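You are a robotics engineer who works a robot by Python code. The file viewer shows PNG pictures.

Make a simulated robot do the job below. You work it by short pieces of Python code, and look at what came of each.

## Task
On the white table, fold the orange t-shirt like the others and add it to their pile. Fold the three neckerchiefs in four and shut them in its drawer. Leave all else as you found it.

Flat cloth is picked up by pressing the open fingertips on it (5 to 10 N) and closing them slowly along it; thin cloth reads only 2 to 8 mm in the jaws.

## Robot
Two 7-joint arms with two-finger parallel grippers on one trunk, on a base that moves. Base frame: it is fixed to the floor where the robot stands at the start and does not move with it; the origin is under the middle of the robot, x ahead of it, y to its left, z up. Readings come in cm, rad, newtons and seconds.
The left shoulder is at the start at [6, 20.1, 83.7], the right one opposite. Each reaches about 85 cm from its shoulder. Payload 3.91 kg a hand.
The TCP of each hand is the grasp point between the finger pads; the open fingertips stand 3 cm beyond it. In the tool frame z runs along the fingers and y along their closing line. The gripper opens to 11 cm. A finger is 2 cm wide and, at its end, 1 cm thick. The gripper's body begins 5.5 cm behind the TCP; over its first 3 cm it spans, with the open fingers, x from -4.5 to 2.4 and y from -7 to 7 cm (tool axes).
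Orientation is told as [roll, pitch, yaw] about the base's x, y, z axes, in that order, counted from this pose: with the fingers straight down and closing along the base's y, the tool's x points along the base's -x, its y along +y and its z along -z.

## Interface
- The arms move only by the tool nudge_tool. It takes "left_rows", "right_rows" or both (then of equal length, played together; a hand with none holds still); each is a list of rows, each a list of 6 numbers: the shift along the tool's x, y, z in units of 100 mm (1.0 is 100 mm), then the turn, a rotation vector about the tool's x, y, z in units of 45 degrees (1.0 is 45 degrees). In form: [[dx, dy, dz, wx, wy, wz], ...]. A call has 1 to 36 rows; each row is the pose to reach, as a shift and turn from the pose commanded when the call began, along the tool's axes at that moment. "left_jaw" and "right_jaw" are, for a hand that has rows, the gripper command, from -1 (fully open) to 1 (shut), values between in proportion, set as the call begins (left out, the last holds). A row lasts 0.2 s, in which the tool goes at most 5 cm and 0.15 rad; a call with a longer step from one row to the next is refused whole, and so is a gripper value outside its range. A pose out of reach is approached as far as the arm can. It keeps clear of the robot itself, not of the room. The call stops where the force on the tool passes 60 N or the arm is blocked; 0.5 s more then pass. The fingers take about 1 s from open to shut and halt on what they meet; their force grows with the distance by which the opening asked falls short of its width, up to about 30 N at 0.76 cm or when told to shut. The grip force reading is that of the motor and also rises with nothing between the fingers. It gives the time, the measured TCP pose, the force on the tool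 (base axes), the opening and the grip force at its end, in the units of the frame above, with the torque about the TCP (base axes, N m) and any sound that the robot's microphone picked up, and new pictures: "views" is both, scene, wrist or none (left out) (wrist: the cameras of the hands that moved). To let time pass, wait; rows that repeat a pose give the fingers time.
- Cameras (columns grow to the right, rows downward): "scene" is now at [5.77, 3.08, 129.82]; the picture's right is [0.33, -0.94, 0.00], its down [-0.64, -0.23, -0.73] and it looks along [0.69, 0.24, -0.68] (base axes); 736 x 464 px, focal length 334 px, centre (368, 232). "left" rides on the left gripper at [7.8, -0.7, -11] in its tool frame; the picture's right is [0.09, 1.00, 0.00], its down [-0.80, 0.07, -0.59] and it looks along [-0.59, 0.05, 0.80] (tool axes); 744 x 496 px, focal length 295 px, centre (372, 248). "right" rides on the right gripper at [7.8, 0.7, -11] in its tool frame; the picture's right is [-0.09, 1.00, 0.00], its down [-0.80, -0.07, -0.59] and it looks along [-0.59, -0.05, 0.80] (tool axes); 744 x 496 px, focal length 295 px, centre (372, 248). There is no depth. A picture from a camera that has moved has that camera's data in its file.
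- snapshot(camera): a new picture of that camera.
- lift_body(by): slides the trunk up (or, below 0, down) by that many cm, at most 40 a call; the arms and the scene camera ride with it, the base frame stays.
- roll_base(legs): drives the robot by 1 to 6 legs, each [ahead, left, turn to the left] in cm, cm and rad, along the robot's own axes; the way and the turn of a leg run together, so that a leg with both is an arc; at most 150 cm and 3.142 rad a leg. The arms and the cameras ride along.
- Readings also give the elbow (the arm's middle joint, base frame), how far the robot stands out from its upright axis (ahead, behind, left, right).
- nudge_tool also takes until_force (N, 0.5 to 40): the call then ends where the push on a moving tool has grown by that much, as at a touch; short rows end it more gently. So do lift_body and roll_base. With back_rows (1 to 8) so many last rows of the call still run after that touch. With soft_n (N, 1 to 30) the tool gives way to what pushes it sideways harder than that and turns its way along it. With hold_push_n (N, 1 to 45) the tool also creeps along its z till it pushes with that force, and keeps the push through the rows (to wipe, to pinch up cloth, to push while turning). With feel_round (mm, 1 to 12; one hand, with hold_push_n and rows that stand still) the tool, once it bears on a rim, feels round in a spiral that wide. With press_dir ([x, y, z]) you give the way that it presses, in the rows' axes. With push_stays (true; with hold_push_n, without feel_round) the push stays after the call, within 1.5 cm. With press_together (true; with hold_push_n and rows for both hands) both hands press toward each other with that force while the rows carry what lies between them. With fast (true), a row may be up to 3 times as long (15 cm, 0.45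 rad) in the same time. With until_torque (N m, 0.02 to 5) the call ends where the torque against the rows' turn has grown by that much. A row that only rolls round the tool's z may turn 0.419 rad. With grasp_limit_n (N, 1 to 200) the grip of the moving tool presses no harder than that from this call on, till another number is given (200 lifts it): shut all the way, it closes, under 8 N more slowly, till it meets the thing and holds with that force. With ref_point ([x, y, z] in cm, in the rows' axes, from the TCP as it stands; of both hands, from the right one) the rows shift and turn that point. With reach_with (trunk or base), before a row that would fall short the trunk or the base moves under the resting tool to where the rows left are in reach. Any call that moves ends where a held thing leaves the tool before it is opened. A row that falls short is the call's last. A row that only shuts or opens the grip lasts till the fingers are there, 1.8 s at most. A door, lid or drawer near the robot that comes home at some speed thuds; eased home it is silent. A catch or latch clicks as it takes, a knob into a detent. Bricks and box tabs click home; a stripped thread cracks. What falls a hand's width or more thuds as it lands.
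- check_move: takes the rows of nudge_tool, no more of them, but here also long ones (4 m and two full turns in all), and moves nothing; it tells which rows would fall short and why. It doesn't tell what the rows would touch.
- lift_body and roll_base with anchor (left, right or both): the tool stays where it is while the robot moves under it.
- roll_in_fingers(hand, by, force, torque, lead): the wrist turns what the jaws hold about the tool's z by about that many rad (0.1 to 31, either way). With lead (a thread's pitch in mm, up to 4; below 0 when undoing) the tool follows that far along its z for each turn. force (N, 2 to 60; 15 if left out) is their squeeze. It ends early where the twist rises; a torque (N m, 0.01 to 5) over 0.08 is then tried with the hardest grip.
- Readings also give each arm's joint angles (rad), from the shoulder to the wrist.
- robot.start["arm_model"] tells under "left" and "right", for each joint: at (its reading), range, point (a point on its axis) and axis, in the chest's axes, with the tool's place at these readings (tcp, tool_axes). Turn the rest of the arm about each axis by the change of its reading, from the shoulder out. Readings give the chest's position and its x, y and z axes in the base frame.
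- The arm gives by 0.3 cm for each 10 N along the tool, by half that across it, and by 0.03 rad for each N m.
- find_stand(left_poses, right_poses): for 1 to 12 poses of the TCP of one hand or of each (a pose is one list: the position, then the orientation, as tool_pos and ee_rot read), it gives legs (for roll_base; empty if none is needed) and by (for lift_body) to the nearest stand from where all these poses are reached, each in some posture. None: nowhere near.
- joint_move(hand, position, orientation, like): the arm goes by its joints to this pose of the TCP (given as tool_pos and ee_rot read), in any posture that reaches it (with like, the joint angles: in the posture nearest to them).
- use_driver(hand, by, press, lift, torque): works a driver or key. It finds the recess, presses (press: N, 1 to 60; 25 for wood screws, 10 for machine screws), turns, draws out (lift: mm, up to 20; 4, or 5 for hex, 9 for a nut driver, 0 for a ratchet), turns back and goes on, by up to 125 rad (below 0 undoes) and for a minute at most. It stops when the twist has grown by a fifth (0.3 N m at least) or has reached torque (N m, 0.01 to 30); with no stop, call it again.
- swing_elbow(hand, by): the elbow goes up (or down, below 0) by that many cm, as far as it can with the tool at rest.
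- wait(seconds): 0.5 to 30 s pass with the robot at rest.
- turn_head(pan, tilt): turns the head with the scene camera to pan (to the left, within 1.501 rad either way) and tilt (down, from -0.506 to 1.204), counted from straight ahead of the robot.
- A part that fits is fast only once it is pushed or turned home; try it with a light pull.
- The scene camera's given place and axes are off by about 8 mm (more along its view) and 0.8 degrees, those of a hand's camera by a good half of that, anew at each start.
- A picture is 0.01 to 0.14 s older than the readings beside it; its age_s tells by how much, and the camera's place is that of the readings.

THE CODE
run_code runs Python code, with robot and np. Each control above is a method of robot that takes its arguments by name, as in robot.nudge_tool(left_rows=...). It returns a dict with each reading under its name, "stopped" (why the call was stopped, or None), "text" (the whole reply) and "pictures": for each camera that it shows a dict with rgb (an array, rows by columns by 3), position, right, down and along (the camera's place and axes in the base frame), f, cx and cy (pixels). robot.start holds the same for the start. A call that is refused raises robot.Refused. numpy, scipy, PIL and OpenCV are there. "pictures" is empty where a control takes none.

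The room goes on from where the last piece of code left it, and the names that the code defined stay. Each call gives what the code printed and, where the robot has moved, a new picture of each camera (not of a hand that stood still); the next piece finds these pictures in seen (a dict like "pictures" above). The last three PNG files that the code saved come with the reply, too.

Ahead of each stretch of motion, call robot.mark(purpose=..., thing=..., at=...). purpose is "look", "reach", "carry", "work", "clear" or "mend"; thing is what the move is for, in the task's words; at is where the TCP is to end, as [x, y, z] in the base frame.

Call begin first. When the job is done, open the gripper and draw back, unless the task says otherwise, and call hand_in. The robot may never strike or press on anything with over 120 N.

Request:
begin()

```text
The code runs in /workdir/runs/start0.
time_s: 0.0
left_tool_pos: [40.74, 30.82, 88.67]
left_ee_rot: [-0.002, 0.002, 0.0]
left_wrist_force: [0.0, 0.0, 0.0]
left_torque: [0.0, 0.0, 0.0]
left_gripper_width: 10.99
left_finger_force: 0.0
left_joint angles: [-0.028, 0.119, -0.072, 1.642, -0.346, 1.377, 0.023]
left_elbow: [10.0, 31.5, 115.3]
right_tool_pos: [46.78, -6.98, 97.08]
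right_ee_rot: [0.0, 0.0, 0.002]
right_wrist_force: [0.0, 0.0, 0.0]
right_torque: [0.0, 0.0, 0.0]
right_gripper_width: 10.99
right_finger_force: 0.0
right_joint angles: [-0.525, 0.494, 0.012, 1.152, -0.307, 1.674, 0.531]
right_elbow: [19.9, -22.8, 114.4]
trunk travel left (down, up): [-28.1, 30.9]
robot x, y, heading: [0.3, 0.21, -0.001]
stands out: [52.0, 29.0, 38.0, 30.0]
chest position: [0.14, 0.05, 83.68]
chest axes: [[1.0, 0.0, -0.0016], [0.0, 1.0, -0.0006], [0.0016, 0.0006, 1.0]]
head pan, tilt: [0.339, 0.749]
at 0 s; pictures: scene, right, left
```

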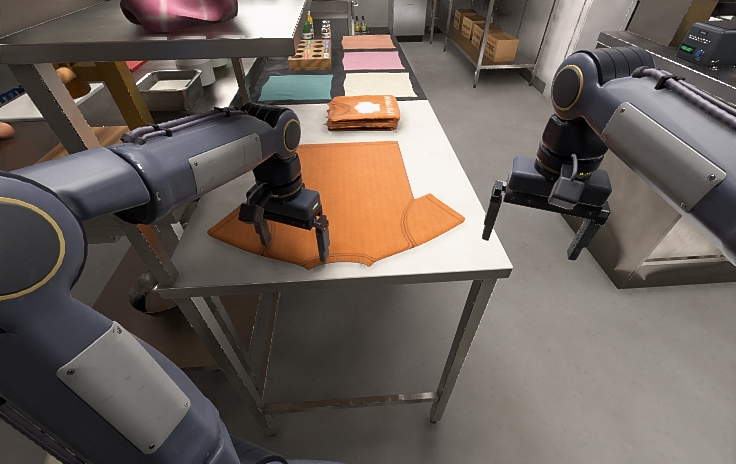

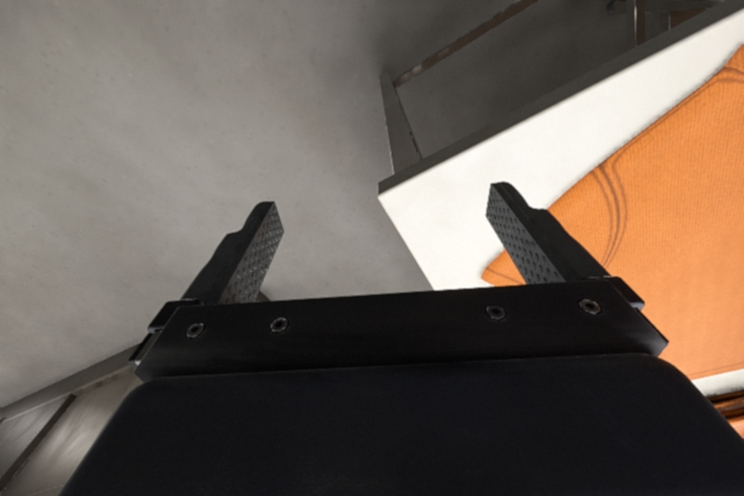

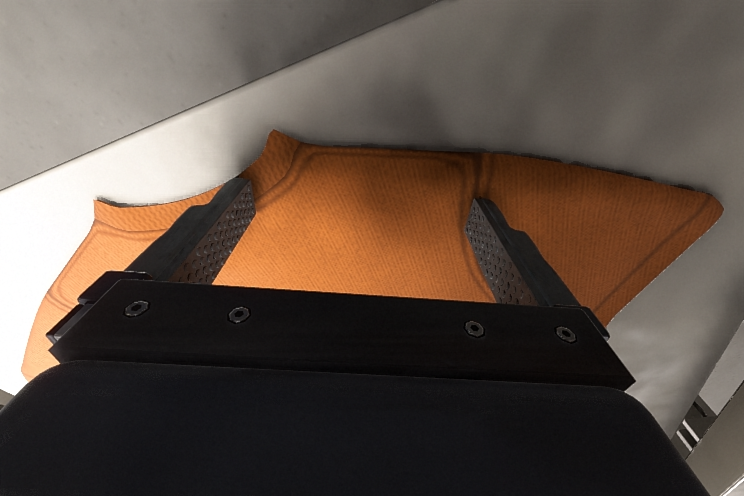

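```python
import os, json
from PIL import Image
print(os.getcwd())
st=robot.start
for k,v in st.items():
    if k!='pictures': print(k, v if k!='text' else '')
for c,p in st['pictures'].items():
    print(c,{k:(v if k!='rgb' else v.shape) for k,v in p.items()})
sc=st['pictures']['scene']['rgb']
Image.fromarray(sc).crop((200,0,520,300)).resize((1280,1200),Image.LANCZOS).save('a.png')
Image.fromarray(sc).crop((240,0,440,140)).resize((1400,980),Image.LANCZOS).save('b.png')
print([m for m in dir(robot) if not m.startswith('_')])
```

```text
/workdir/runs/start0
stopped None
text 
time_s 0.0
left_tool_pos [40.74, 30.82, 88.67]
left_ee_rot [-0.002, 0.002, 0.0]
left_wrist_force [0.0, 0.0, 0.0]
left_torque [0.0, 0.0, 0.0]
left_gripper_width 10.99
left_finger_force 0.0
left_joint angles [-0.028, 0.119, -0.072, 1.642, -0.346, 1.377, 0.023]
left_elbow [10.0, 31.5, 115.3]
right_tool_pos [46.78, -6.98, 97.08]
right_ee_rot [0.0, 0.0, 0.002]
right_wrist_force [0.0, 0.0, 0.0]
right_torque [0.0, 0.0, 0.0]
right_gripper_width 10.99
right_finger_force 0.0
right_joint angles [-0.525, 0.494, 0.012, 1.152, -0.307, 1.674, 0.531]
right_elbow [19.9, -22.8, 114.4]
trunk travel left (down, up) [-28.1, 30.9]
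robot x, y, heading [0.3, 0.21, -0.001]
stands out [52.0, 29.0, 38.0, 30.0]
chest position [0.14, 0.05, 83.68]
chest axes [[1.0, 0.0, -0.0016], [0.0, 1.0, -0.0006], [0.0016, 0.0006, 1.0]]
head pan, tilt [0.339, 0.749]
arm_model {'left': {'at': [-0.02758, 0.11816, -0.07069, 1.6427, -0.34645, 1.37724, 0.02321], 'range': [[-2.25147, 2.25147], [-1.46608, 2.05949], [-2.56563, 2.56563], [0.03491, 2.6529], [-2.86234, 2.86234], [-2.00713, 2.00713], [-3.00197, 3.00197]], 'point': [[5.89, 14.58, -15.08], [5.86, 20.09, 0.04], [7.04, 23.51, 9.52], [9.8, 31.48, 31.62], [19.59, 31.25, 29.72], [40.42, 30.74, 25.68], [40.43, 30.74, 18.68]], 'axis': [[-0.0015, 0.3424, 0.9396], [0.0281, 0.9392, -0.3422], [-0.1164, -0.3369, -0.9343], [-0.0422, 0.9415, -0.3343], [-0.9814, 0.0237, 0.1906], [0.0239, 0.9997, -0.0011], [-0.0018, 0.0011, 1.0]], 'slides': [False, False, False, False, False, False, False], 'tcp': [40.45, 30.72, 5.18], 'tool_axes': [[-1.0, 0.0006, -0.0018], [0.0006, 1.0, -0.0011], [0.0018, -0.0011, -1.0]]}, 'right': {'at': [-0.52587, 0.49375, 0.01239, 1.15244, -0.30735, 1.67377, 0.5311], 'range': [[-2.25147, 2.25147], [-1.46608, 2.05949], [-2.56563, 2.56563], [0.03491, 2.6529], [-2.86234, 2.86234], [-2.00713, 2.00713], [-3.00197, 3.00197]], 'point': [[5.89, -14.66, -15.09], [5.86, -20.19, 0.02], [10.01, -20.99, 9.24], [19.67, -22.86, 30.76], [28.22, -17.81, 31.81], [46.4, -7.1, 34.06], [46.42, -7.09, 27.06]], 'axis': [[0.0015, 0.3434, -0.9392], [-0.5024, 0.8123, 0.2962], [0.4085, -0.079, 0.9094], [-0.5118, 0.8051, 0.2998], [0.8566, 0.5051, 0.1059], [-0.5078, 0.8615, -0.001], [0.0032, 0.0007, -1.0]], 'slides': [False, False, False, False, False, False, False], 'tcp': [46.46, -7.08, 13.56], 'tool_axes': [[-1.0, -0.0015, -0.0033], [-0.0015, 1.0, 0.0007], [0.0032, 0.0007, -1.0]]}}
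scene {'position': array([  5.77,   3.08, 129.82]), 'right': array([ 0.3319, -0.9433,  0.    ]), 'down': array([-0.6431, -0.2263, -0.7316]), 'along': array([ 0.6901,  0.2428, -0.6818]), 'f': 334.0, 'cx': 368.0, 'cy': 232.0, 'age_s': 0.051, 'rgb': (464, 736, 3)}
right {'position': array([ 39.01,  -6.27, 108.11]), 'right': array([ 8.600e-02,  9.963e-01, -7.000e-04]), 'down': array([ 0.8011, -0.0688,  0.5945]), 'along': array([ 0.5923, -0.0517, -0.8041]), 'f': 295.3, 'cx': 372.0, 'cy': 248.0, 'age_s': 0.028, 'rgb': (496, 744, 3)}
left {'position': array([33.05, 30.26, 99.7 ]), 'right': array([-0.0875,  0.9962, -0.0024]), 'down': array([0.8019, 0.0718, 0.5932]), 'along': array([ 0.591 ,  0.05  , -0.8051]), 'f': 295.3, 'cx': 372.0, 'cy': 248.0, 'age_s': 0.051, 'rgb': (496, 744, 3)}
['Refused', 'start']
at 0 s; pictures: a.png, b.png
```

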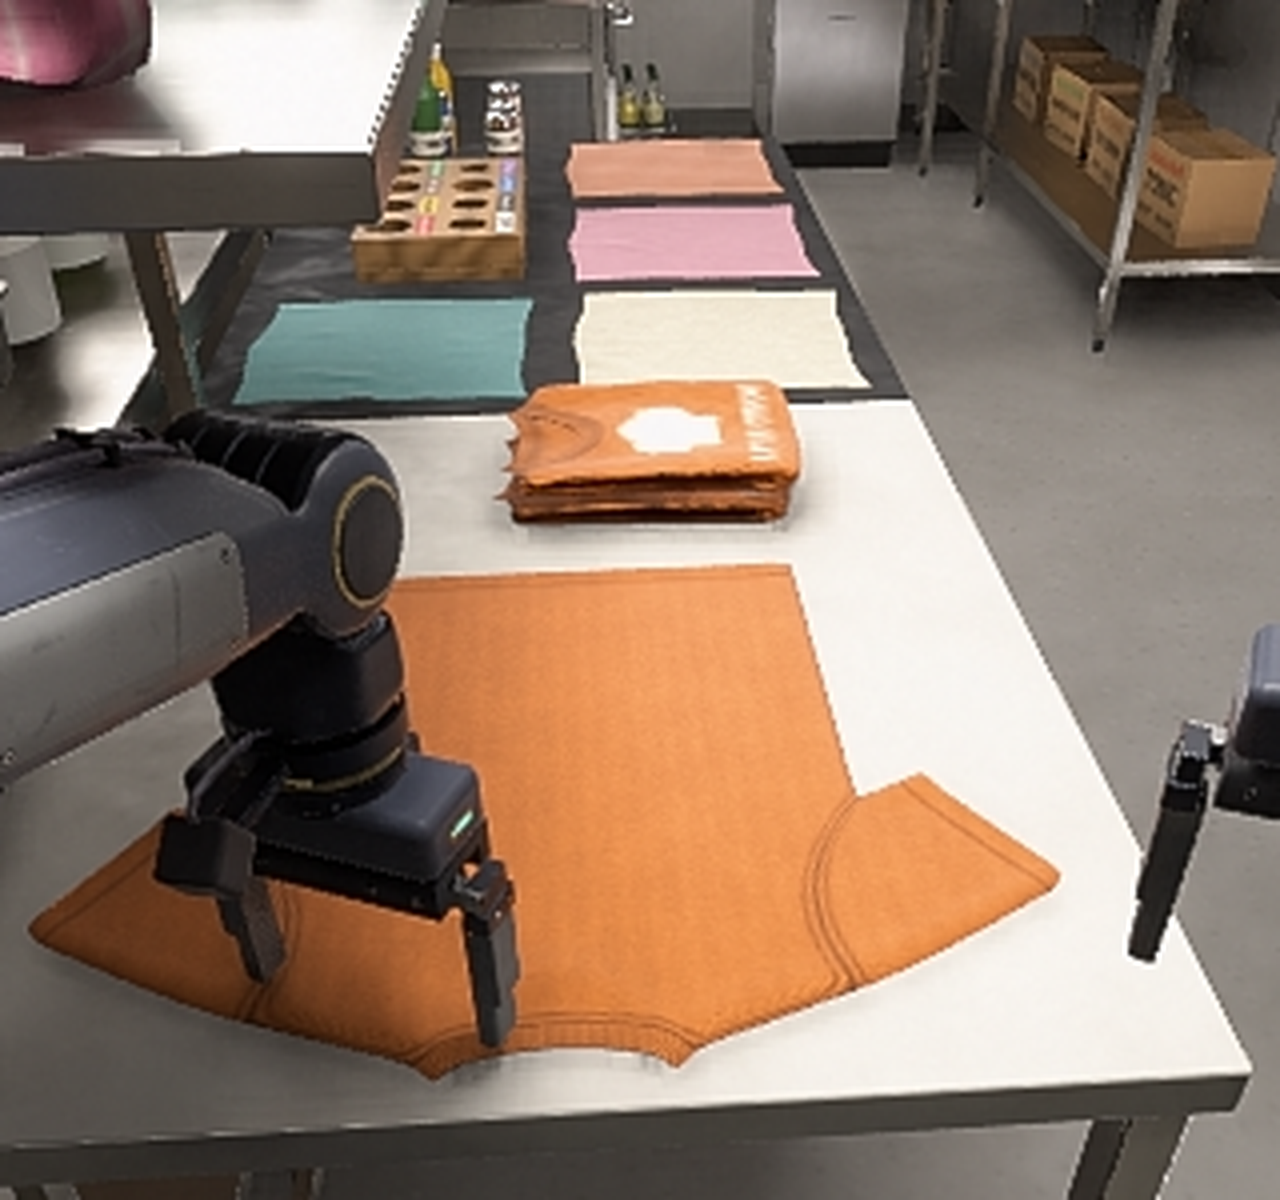

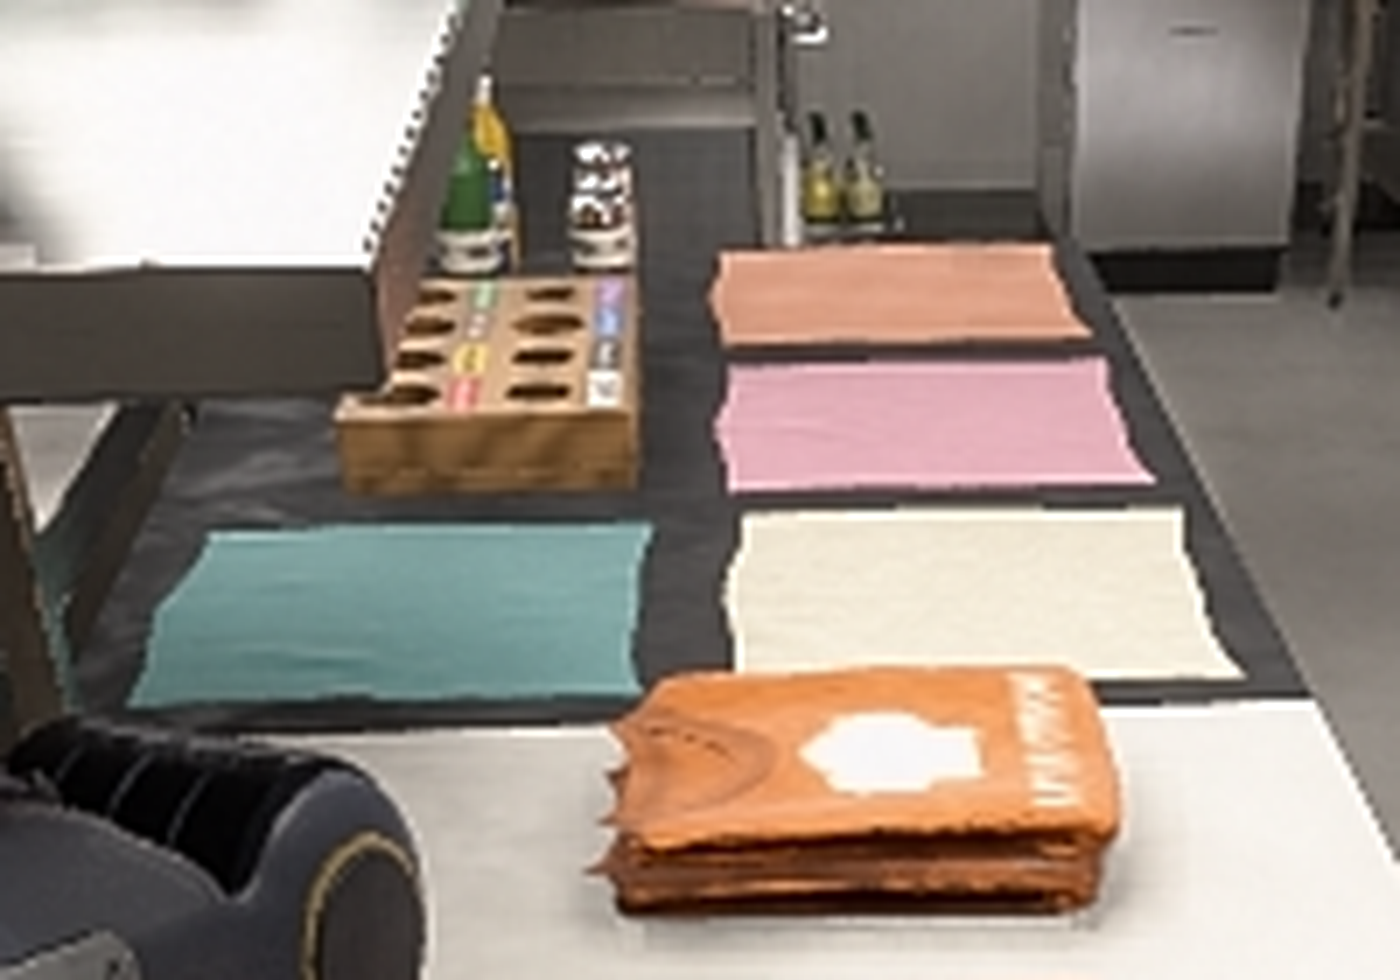

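```python
import cv2
from scipy.spatial.transform import Rotation as Rot
def ray(p,u,v):
    d=np.array(p['along'])+np.array(p['right'])*(u-p['cx'])/p['f']+np.array(p['down'])*(v-p['cy'])/p['f']
    return np.array(p['position'],float), d/np.linalg.norm(d)
def onz(p,u,v,z):
    o,d=ray(p,u,v); return o+d*(z-o[2])/d[2]
def proj(p,X):
    r=np.array(X,float)-np.array(p['position']); zz=r@p['along']
    return np.array([p['cx']+p['f']*(r@p['right'])/zz,p['cy']+p['f']*(r@p['down'])/zz])
def tri(*obs):
    A=np.zeros((3,3));b=np.zeros(3)
    for p,u,v in obs:
        o,d=ray(p,u,v);M=np.eye(3)-np.outer(d,d);A+=M;b+=M@o
    X=np.linalg.solve(A,b)
    return X,[np.round(proj(p,X)-[u,v],1) for p,u,v in obs]
def crop(p,box,s,name):
    im=Image.fromarray(p['rgb']).crop(box); im=im.resize((int(im.width*s),int(im.height*s)),Image.LANCZOS); im.save(name)
np.set_printoptions(precision=2,suppress=True,linewidth=150)
P0=st['pictures']
S,L,R_=P0['scene'],P0['left'],P0['right']
print('collar R',tri((S,369.5,266),(L,95,200)))
print('collar L',tri((S,308.5,269),(L,273,130)))
print('sleeve L',tri((S,207.5,233),(L,723,207)))
print('table corner',tri((S,512.5,267),(R_,379,194)))
print('sleeve R',tri((S,465,219),(R_,481,277)))
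```

```text
collar R (array([42.1 , 15.73, 85.39]), [array([-0.8,  1.9]), array([-1.6,  6.3])])
collar L (array([37.68, 25.66, 85.47]), [array([-2.4,  2.4]), array([-5.7, 11.1])])
sleeve L (array([37.45, 44.73, 89.03]), [array([-0.2, -0.7]), array([-2.7, -2.8])])
table corner (array([48.93, -7.07, 87.39]), [array([-2.6, -1.9]), array([-6.1, -2.4])])
sleeve R (array([57.22,  1.72, 88.58]), [array([-0.1, -0.8]), array([-0.9, -1.5])])
at 0 s; pictures: none, as the robot has not moved
```

```python
print('leg foot R',onz(S,434,421,0),'leg foot L',onz(S,272,435,0))
for z in (70,74,78,80,82,85):
    print(z,'corner',onz(S,512.5,267,z),onz(R_,379,194,z),'| collarR',onz(S,369.5,266,z),onz(L,95,200,z),'| collarL',onz(S,308.5,269,z),onz(L,273,130,z),'| sleeveL',onz(S,207.5,233,z),onz(L,723,207,z))
for y in (-5.5,5.5):
    print(proj(S,[40.74,30.82+y,85.67]),proj(S,[46.78,-6.98+y,94.08]),proj(L,[40.74,30.82+y,85.67]),proj(R_,[46.78,-6.98+y,94.08]))
crop(L,(0,0,744,496),2,'a.png');crop(R_,(300,0,744,400),3,'b.png');crop(S,(140,180,540,464),3.5,'c.png')
```

```text
leg foot R [52.18 -5.41  0.  ] leg foot L [29.26 46.46  0.  ]
70 corner [ 66.21 -11.83  70.  ] [57.71 -6.92 70.  ] | collarR [55.3  20.13 70.  ] [50.97  0.66 70.  ] | collarL [49.66 33.33 70.  ] [41.6  21.34 70.  ] | sleeveL [52.01 63.9  70.  ] [45.58 71.1  70.  ]
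74 corner [ 62.17 -10.83  74.  ] [55.74 -6.85 74.  ] | collarR [51.98 18.99 74.  ] [48.56  4.65 74.  ] | collarL [46.73 31.31 74.  ] [40.45 22.54 74.  ] | sleeveL [48.92 59.83 74.  ] [43.89 65.6  74.  ]
78 corner [58.13 -9.83 78.  ] [53.78 -6.78 78.  ] | collarR [48.67 17.85 78.  ] [46.15  8.64 78.  ] | collarL [43.79 29.29 78.  ] [39.3  23.74 78.  ] | sleeveL [45.82 55.77 78.  ] [42.21 60.1  78.  ]
80 corner [56.1  -9.34 80.  ] [52.8  -6.75 80.  ] | collarR [47.02 17.28 80.  ] [44.94 10.63 80.  ] | collarL [42.33 28.27 80.  ] [38.72 24.34 80.  ] | sleeveL [44.28 53.73 80.  ] [41.36 57.35 80.  ]
82 corner [54.08 -8.84 82.  ] [51.82 -6.71 82.  ] | collarR [45.36 16.71 82.  ] [43.73 12.62 82.  ] | collarL [40.86 27.26 82.  ] [38.15 24.95 82.  ] | sleeveL [42.73 51.7  82.  ] [40.52 54.6  82.  ]
85 corner [51.05 -8.09 85.  ] [50.35 -6.66 85.  ] | collarR [42.88 15.85 85.  ] [41.92 15.61 85.  ] | collarL [38.66 25.75 85.  ] [37.28 25.85 85.  ] | sleeveL [40.41 48.65 85.  ] [39.25 50.47 85.  ]
[315.51 258.76] [561.26 254.51] [266.7  200.45] [271.61 217.22]
[262.13 244.27] [484.03 237.22] [470.74 216.52] [474.93 201.81]
at 0 s; pictures: a.png, b.png, c.png
```

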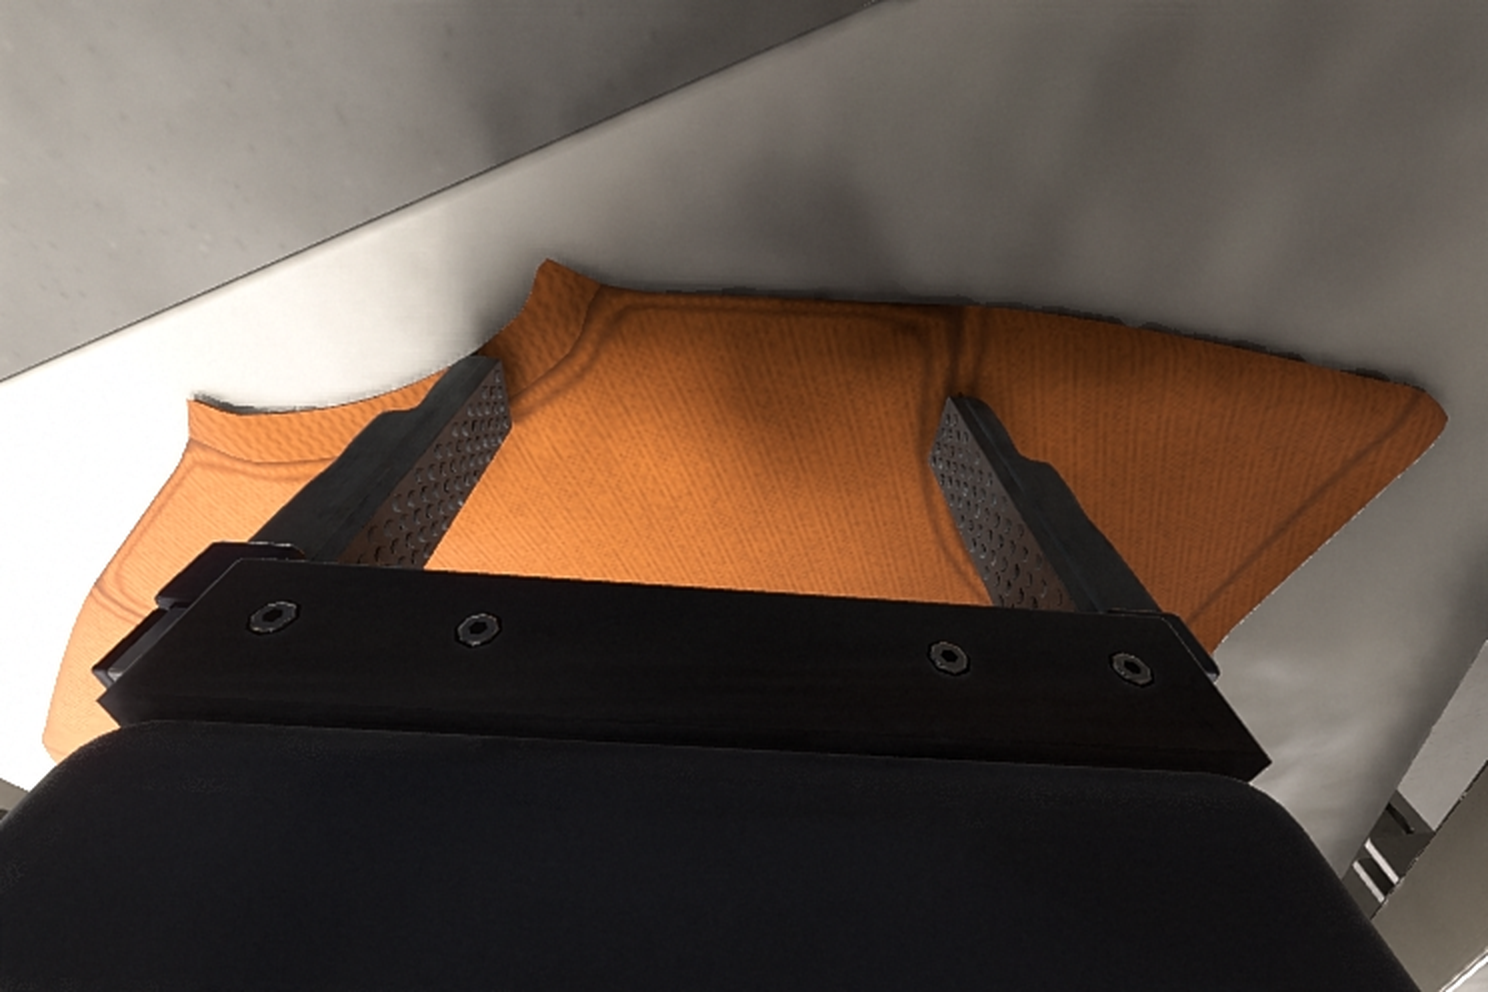

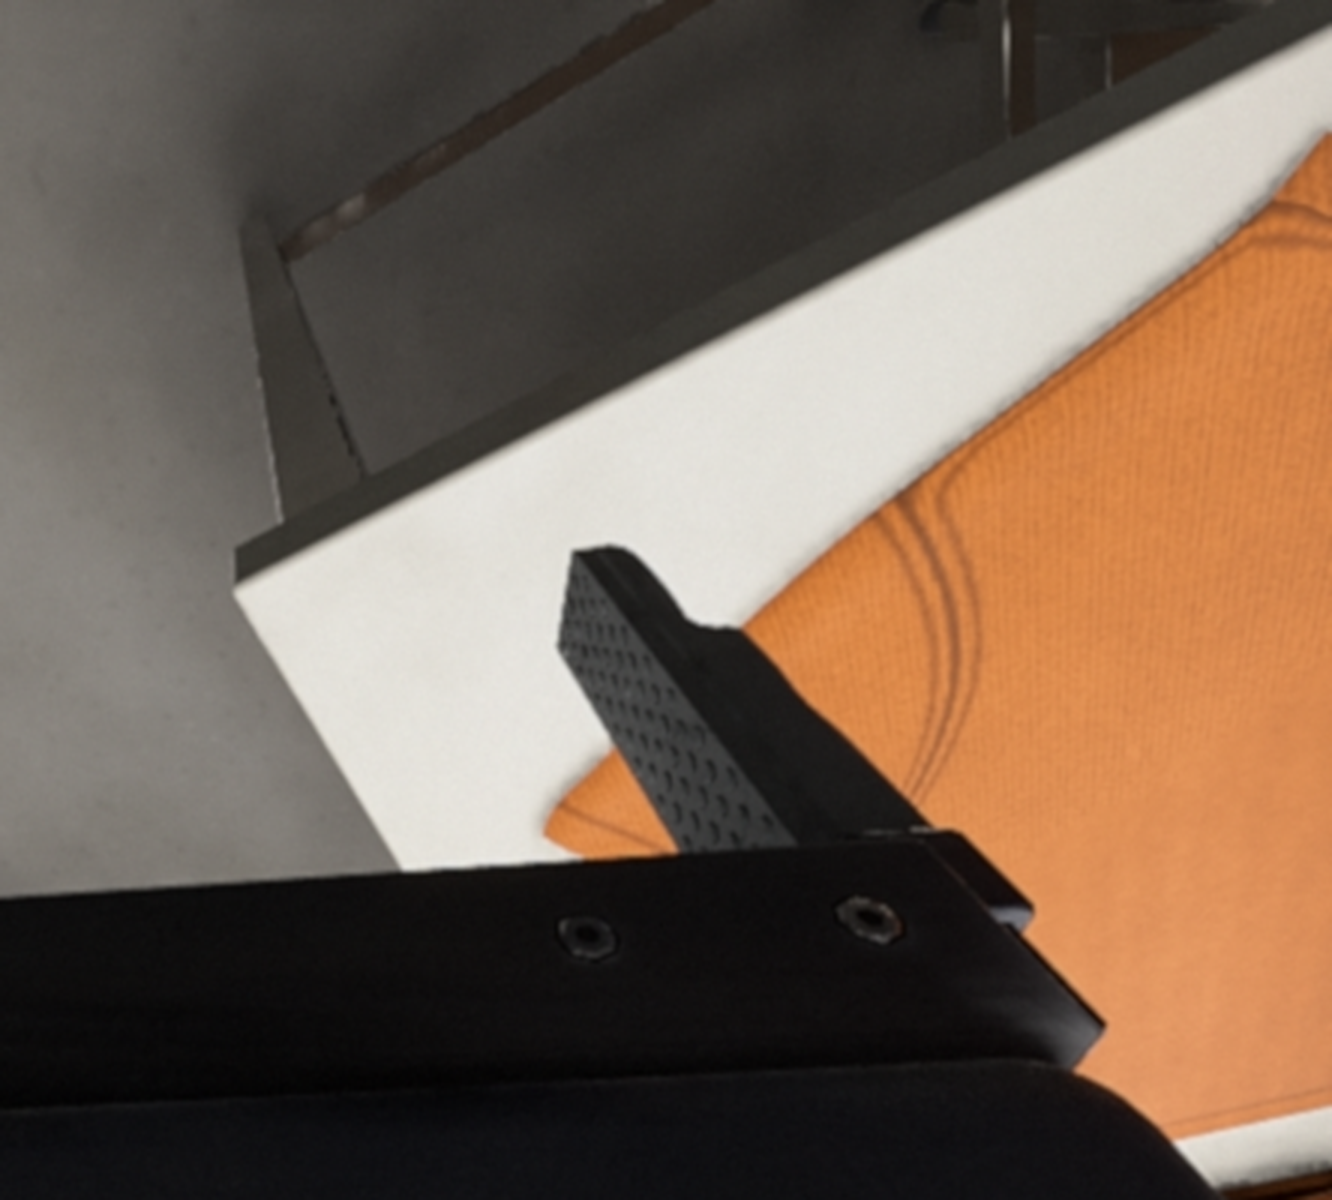

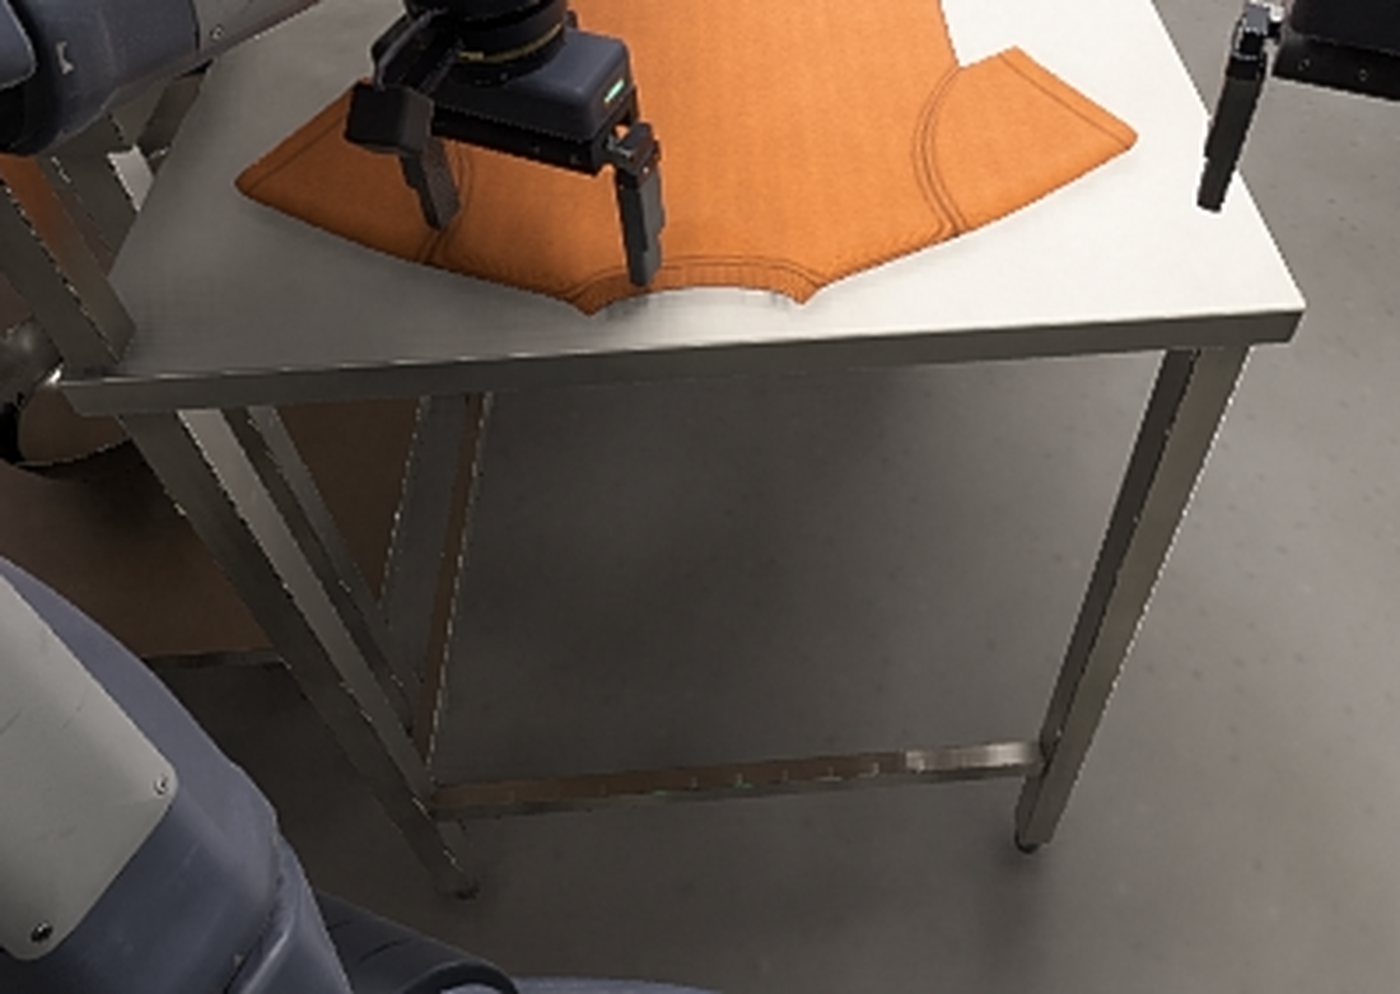

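```python
robot.mark(purpose="look",thing="white table, its drawer and the neckerchiefs",at=[40.7,30.8,88.7])
V={}
for n,(pan,tilt) in {'a':(1.3,0.35),'b':(0.1,0.3),'c':(-1.1,0.35)}.items():
    r=robot.turn_head(pan=pan,tilt=tilt); V[n]=r['pictures']['scene']
    crop(V[n],(0,0,736,464),2,n+'.png')
print(r['text'])
```

```text
time_s: 5.2
left_tool_pos: [40.74, 30.83, 88.69]
left_ee_rot: [-0.004, 0.002, 0.0]
left_wrist_force: [0.0, -0.2, -0.2]
left_torque: [0.02, -0.01, 0.0]
left_gripper_width: 10.99
left_finger_force: 0.1
left_joint angles: [-0.028, 0.119, -0.072, 1.641, -0.346, 1.379, 0.023]
left_elbow: [10.0, 31.5, 115.3]
right_tool_pos: [46.78, -6.96, 97.11]
right_ee_rot: [-0.002, 0.002, 0.002]
right_wrist_force: [0.0, 0.0, 0.2]
right_torque: [-0.01, -0.01, 0.0]
right_gripper_width: 10.99
right_finger_force: 0.0
right_joint angles: [-0.527, 0.496, 0.012, 1.15, -0.307, 1.677, 0.531]
right_elbow: [19.9, -22.8, 114.4]
trunk travel left (down, up): [-28.1, 30.9]
robot x, y, heading: [0.3, 0.21, -0.001]
stands out: [52.0, 29.0, 38.0, 30.0]
chest position: [0.14, 0.04, 83.68]
chest axes: [[1.0, 0.0, -0.0016], [0.0, 1.0, -0.0005], [0.0016, 0.0005, 1.0]]
head pan, tilt: [-1.1, 0.351]
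at 5 s; pictures: scene, a.png, b.png, c.png
```

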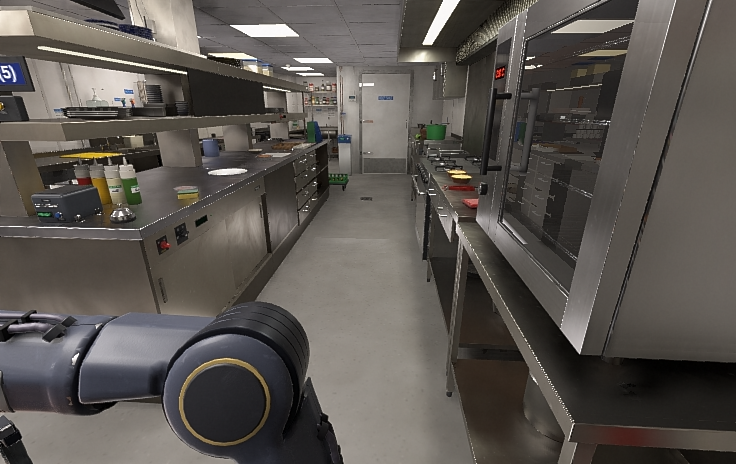

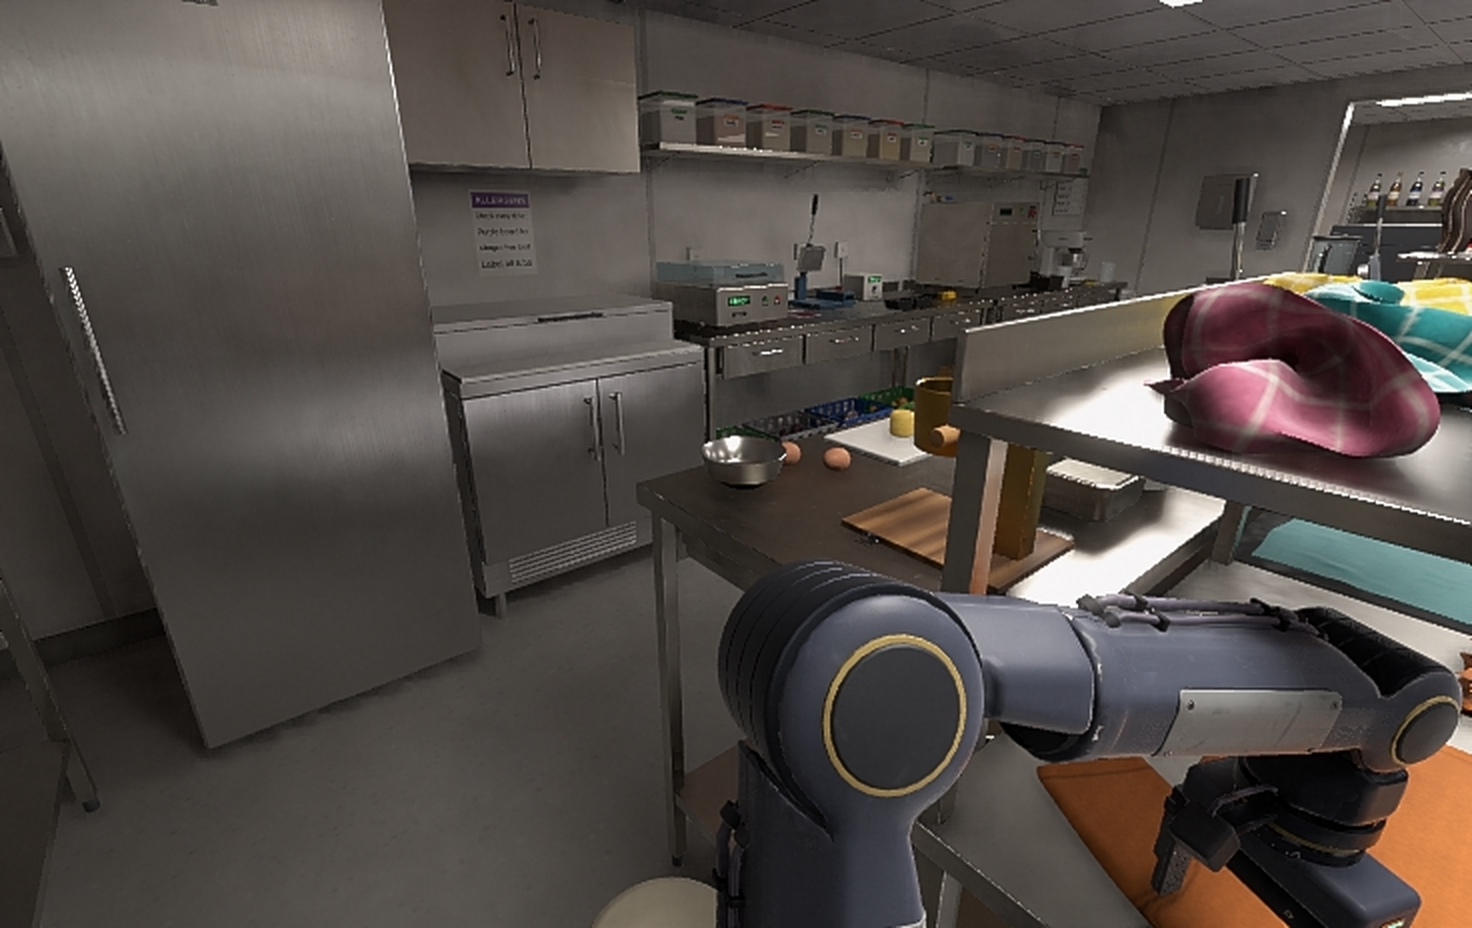

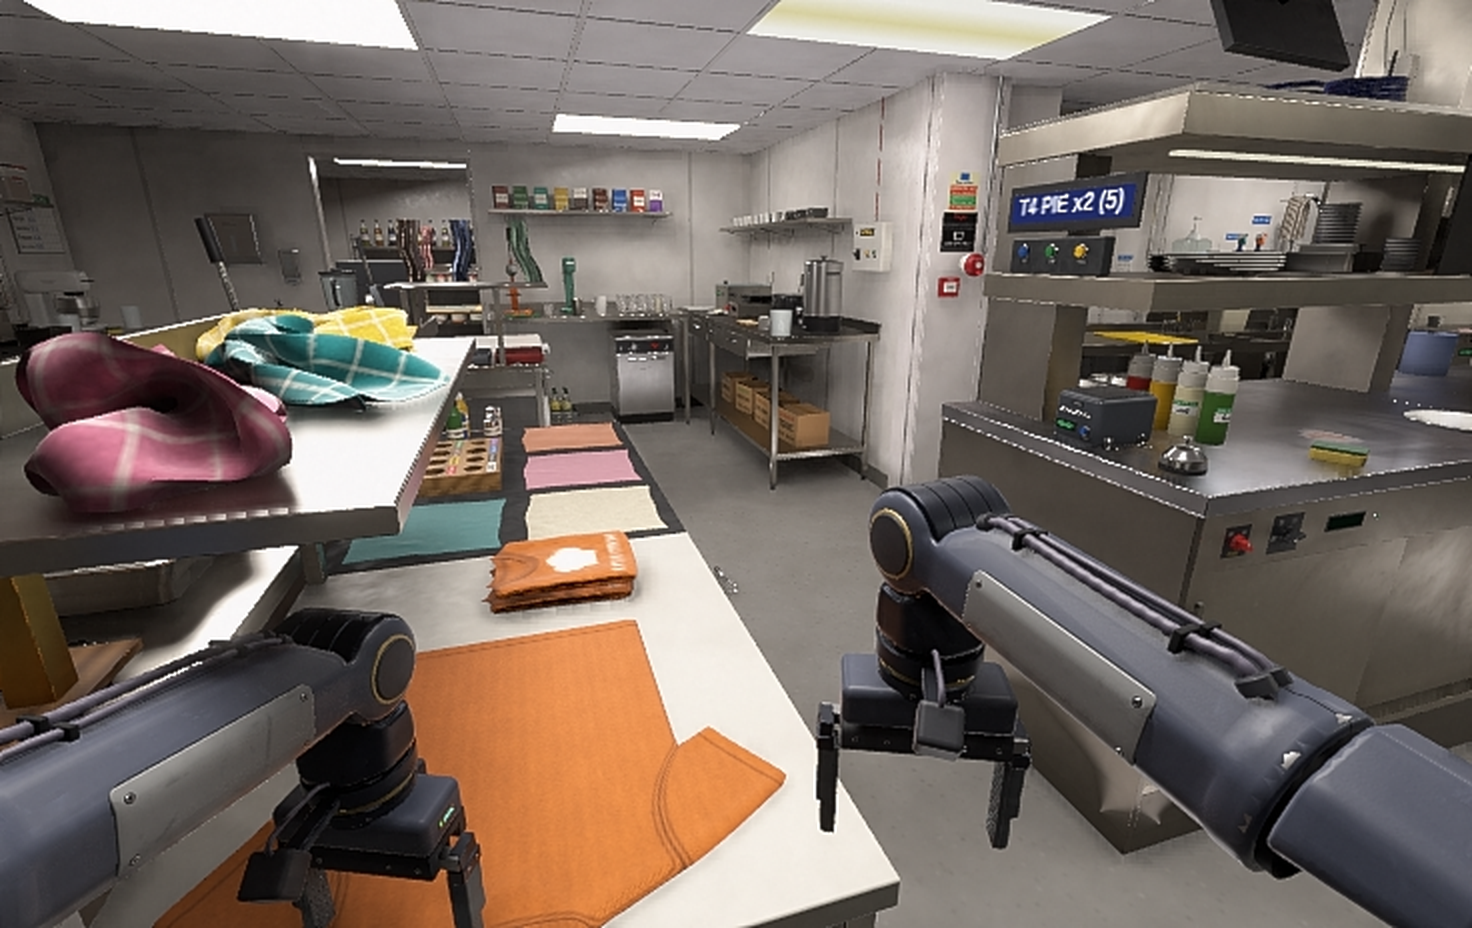

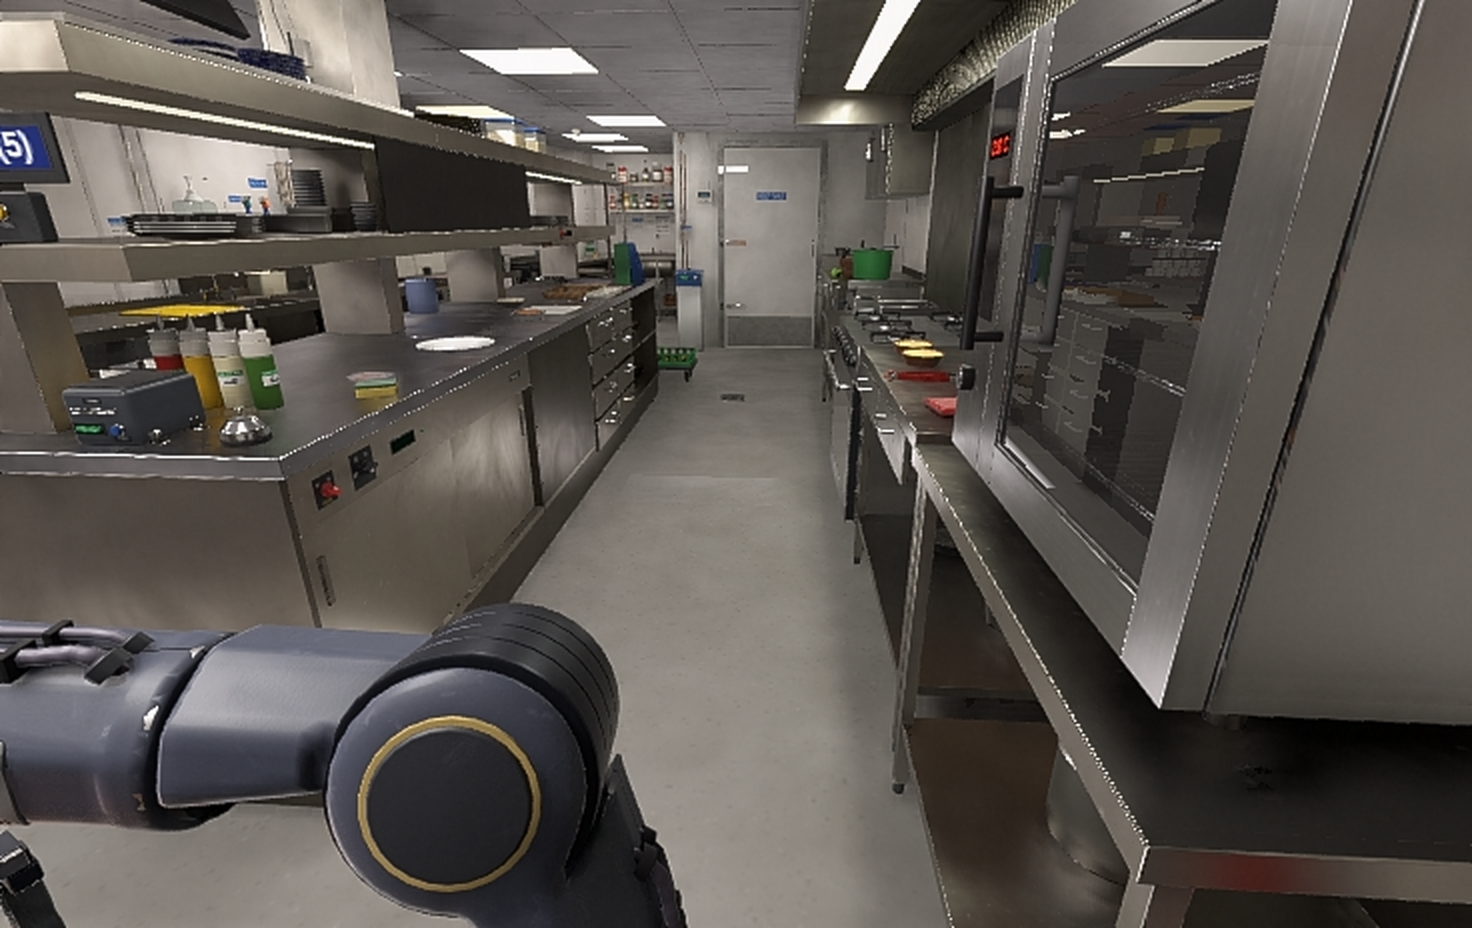

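```python
A,B,C=V['a'],V['b'],V['c']
for n in V: print(n,V[n]['position'])
zt=85
pts={'nearR':(512.5,267),'nearL':(157,289),'farR':(428.5,100),'hemR':(398,141.5),'armpitR':(414,199),'slvR1':(430,193),'slvR2':(465,219),'shR':(413,247),'colR':(369.5,266),'colL':(308.5,269),'shL':(263,255),'slvL':(207.5,233),'pileNL':(329,130),'pileNR':(396,129.5),'hemmid':(298,144.5)}
W={k:onz(S,*v,zt) for k,v in pts.items()}
for k in W: print(k,W[k])
d=W['farR']-W['nearR'];print(np.arctan2(d[1],d[0]),np.linalg.norm(d))
d=W['nearL']-W['nearR'];print(np.arctan2(d[1],d[0])-np.pi/2,np.linalg.norm(d))
print('island floor corner',onz(S,618,289,0),onz(S,736,283,0),onz(B,562,427,0))
print('island top',onz(B,603,249,90),onz(B,471,202,90),onz(C,141,229,90))
print('oven table',onz(C,572,423,85),onz(C,458,222,85),onz(C,450,396,0))
print('fridge',onz(A,104,374,0),onz(A,240,325,0),onz(A,45,405,0))
crop(B,(0,130,260,290),5.5,'a.png');crop(A,(460,110,736,290),5,'b.png');crop(B,(220,240,420,340),7,'c.png')
```

```text
a [ -0.01   9.99 133.72]
b [  7.51   1.12 134.23]
c [  1.89  -9.11 133.74]
nearR [51.05 -8.09 85.  ]
nearL [26.37 47.54 85.  ]
farR [120.41  21.5   85.  ]
hemR [88.65 23.41 85.  ]
armpitR [64.55 13.02 85.  ]
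slvR1 [67.91 10.15 85.  ]
slvR2 [61.44  1.55 85.  ]
shR [50.04  9.7  85.  ]
colR [42.88 15.85 85.  ]
colL [38.66 25.75 85.  ]
shL [38.92 35.14 85.  ]
slvL [40.41 48.65 85.  ]
pileNL [88.66 44.35 85.  ]
pileNR [95.48 25.93 85.  ]
hemmid [77.92 48.78 85.  ]
0.40322336452603647 75.40757151809161
0.41769659372292556 60.857538386805274
island floor corner [139.15 -77.69   0.  ] [ 162.43 -132.89    0.  ] [138.45 -77.1    0.  ]
island top [135.64 -75.88  90.  ] [216.64 -41.83  90.  ] [136.17 -78.17  90.  ]
oven table [ -9.66 -61.17  85.  ] [  31.34 -158.9    85.  ] [  23.46 -141.86    0.  ]
fridge [-98.9  185.53   0.  ] [-31.68 211.86   0.  ] [-117.37  169.84    0.  ]
at 5 s; pictures: a.png, b.png, c.png
```

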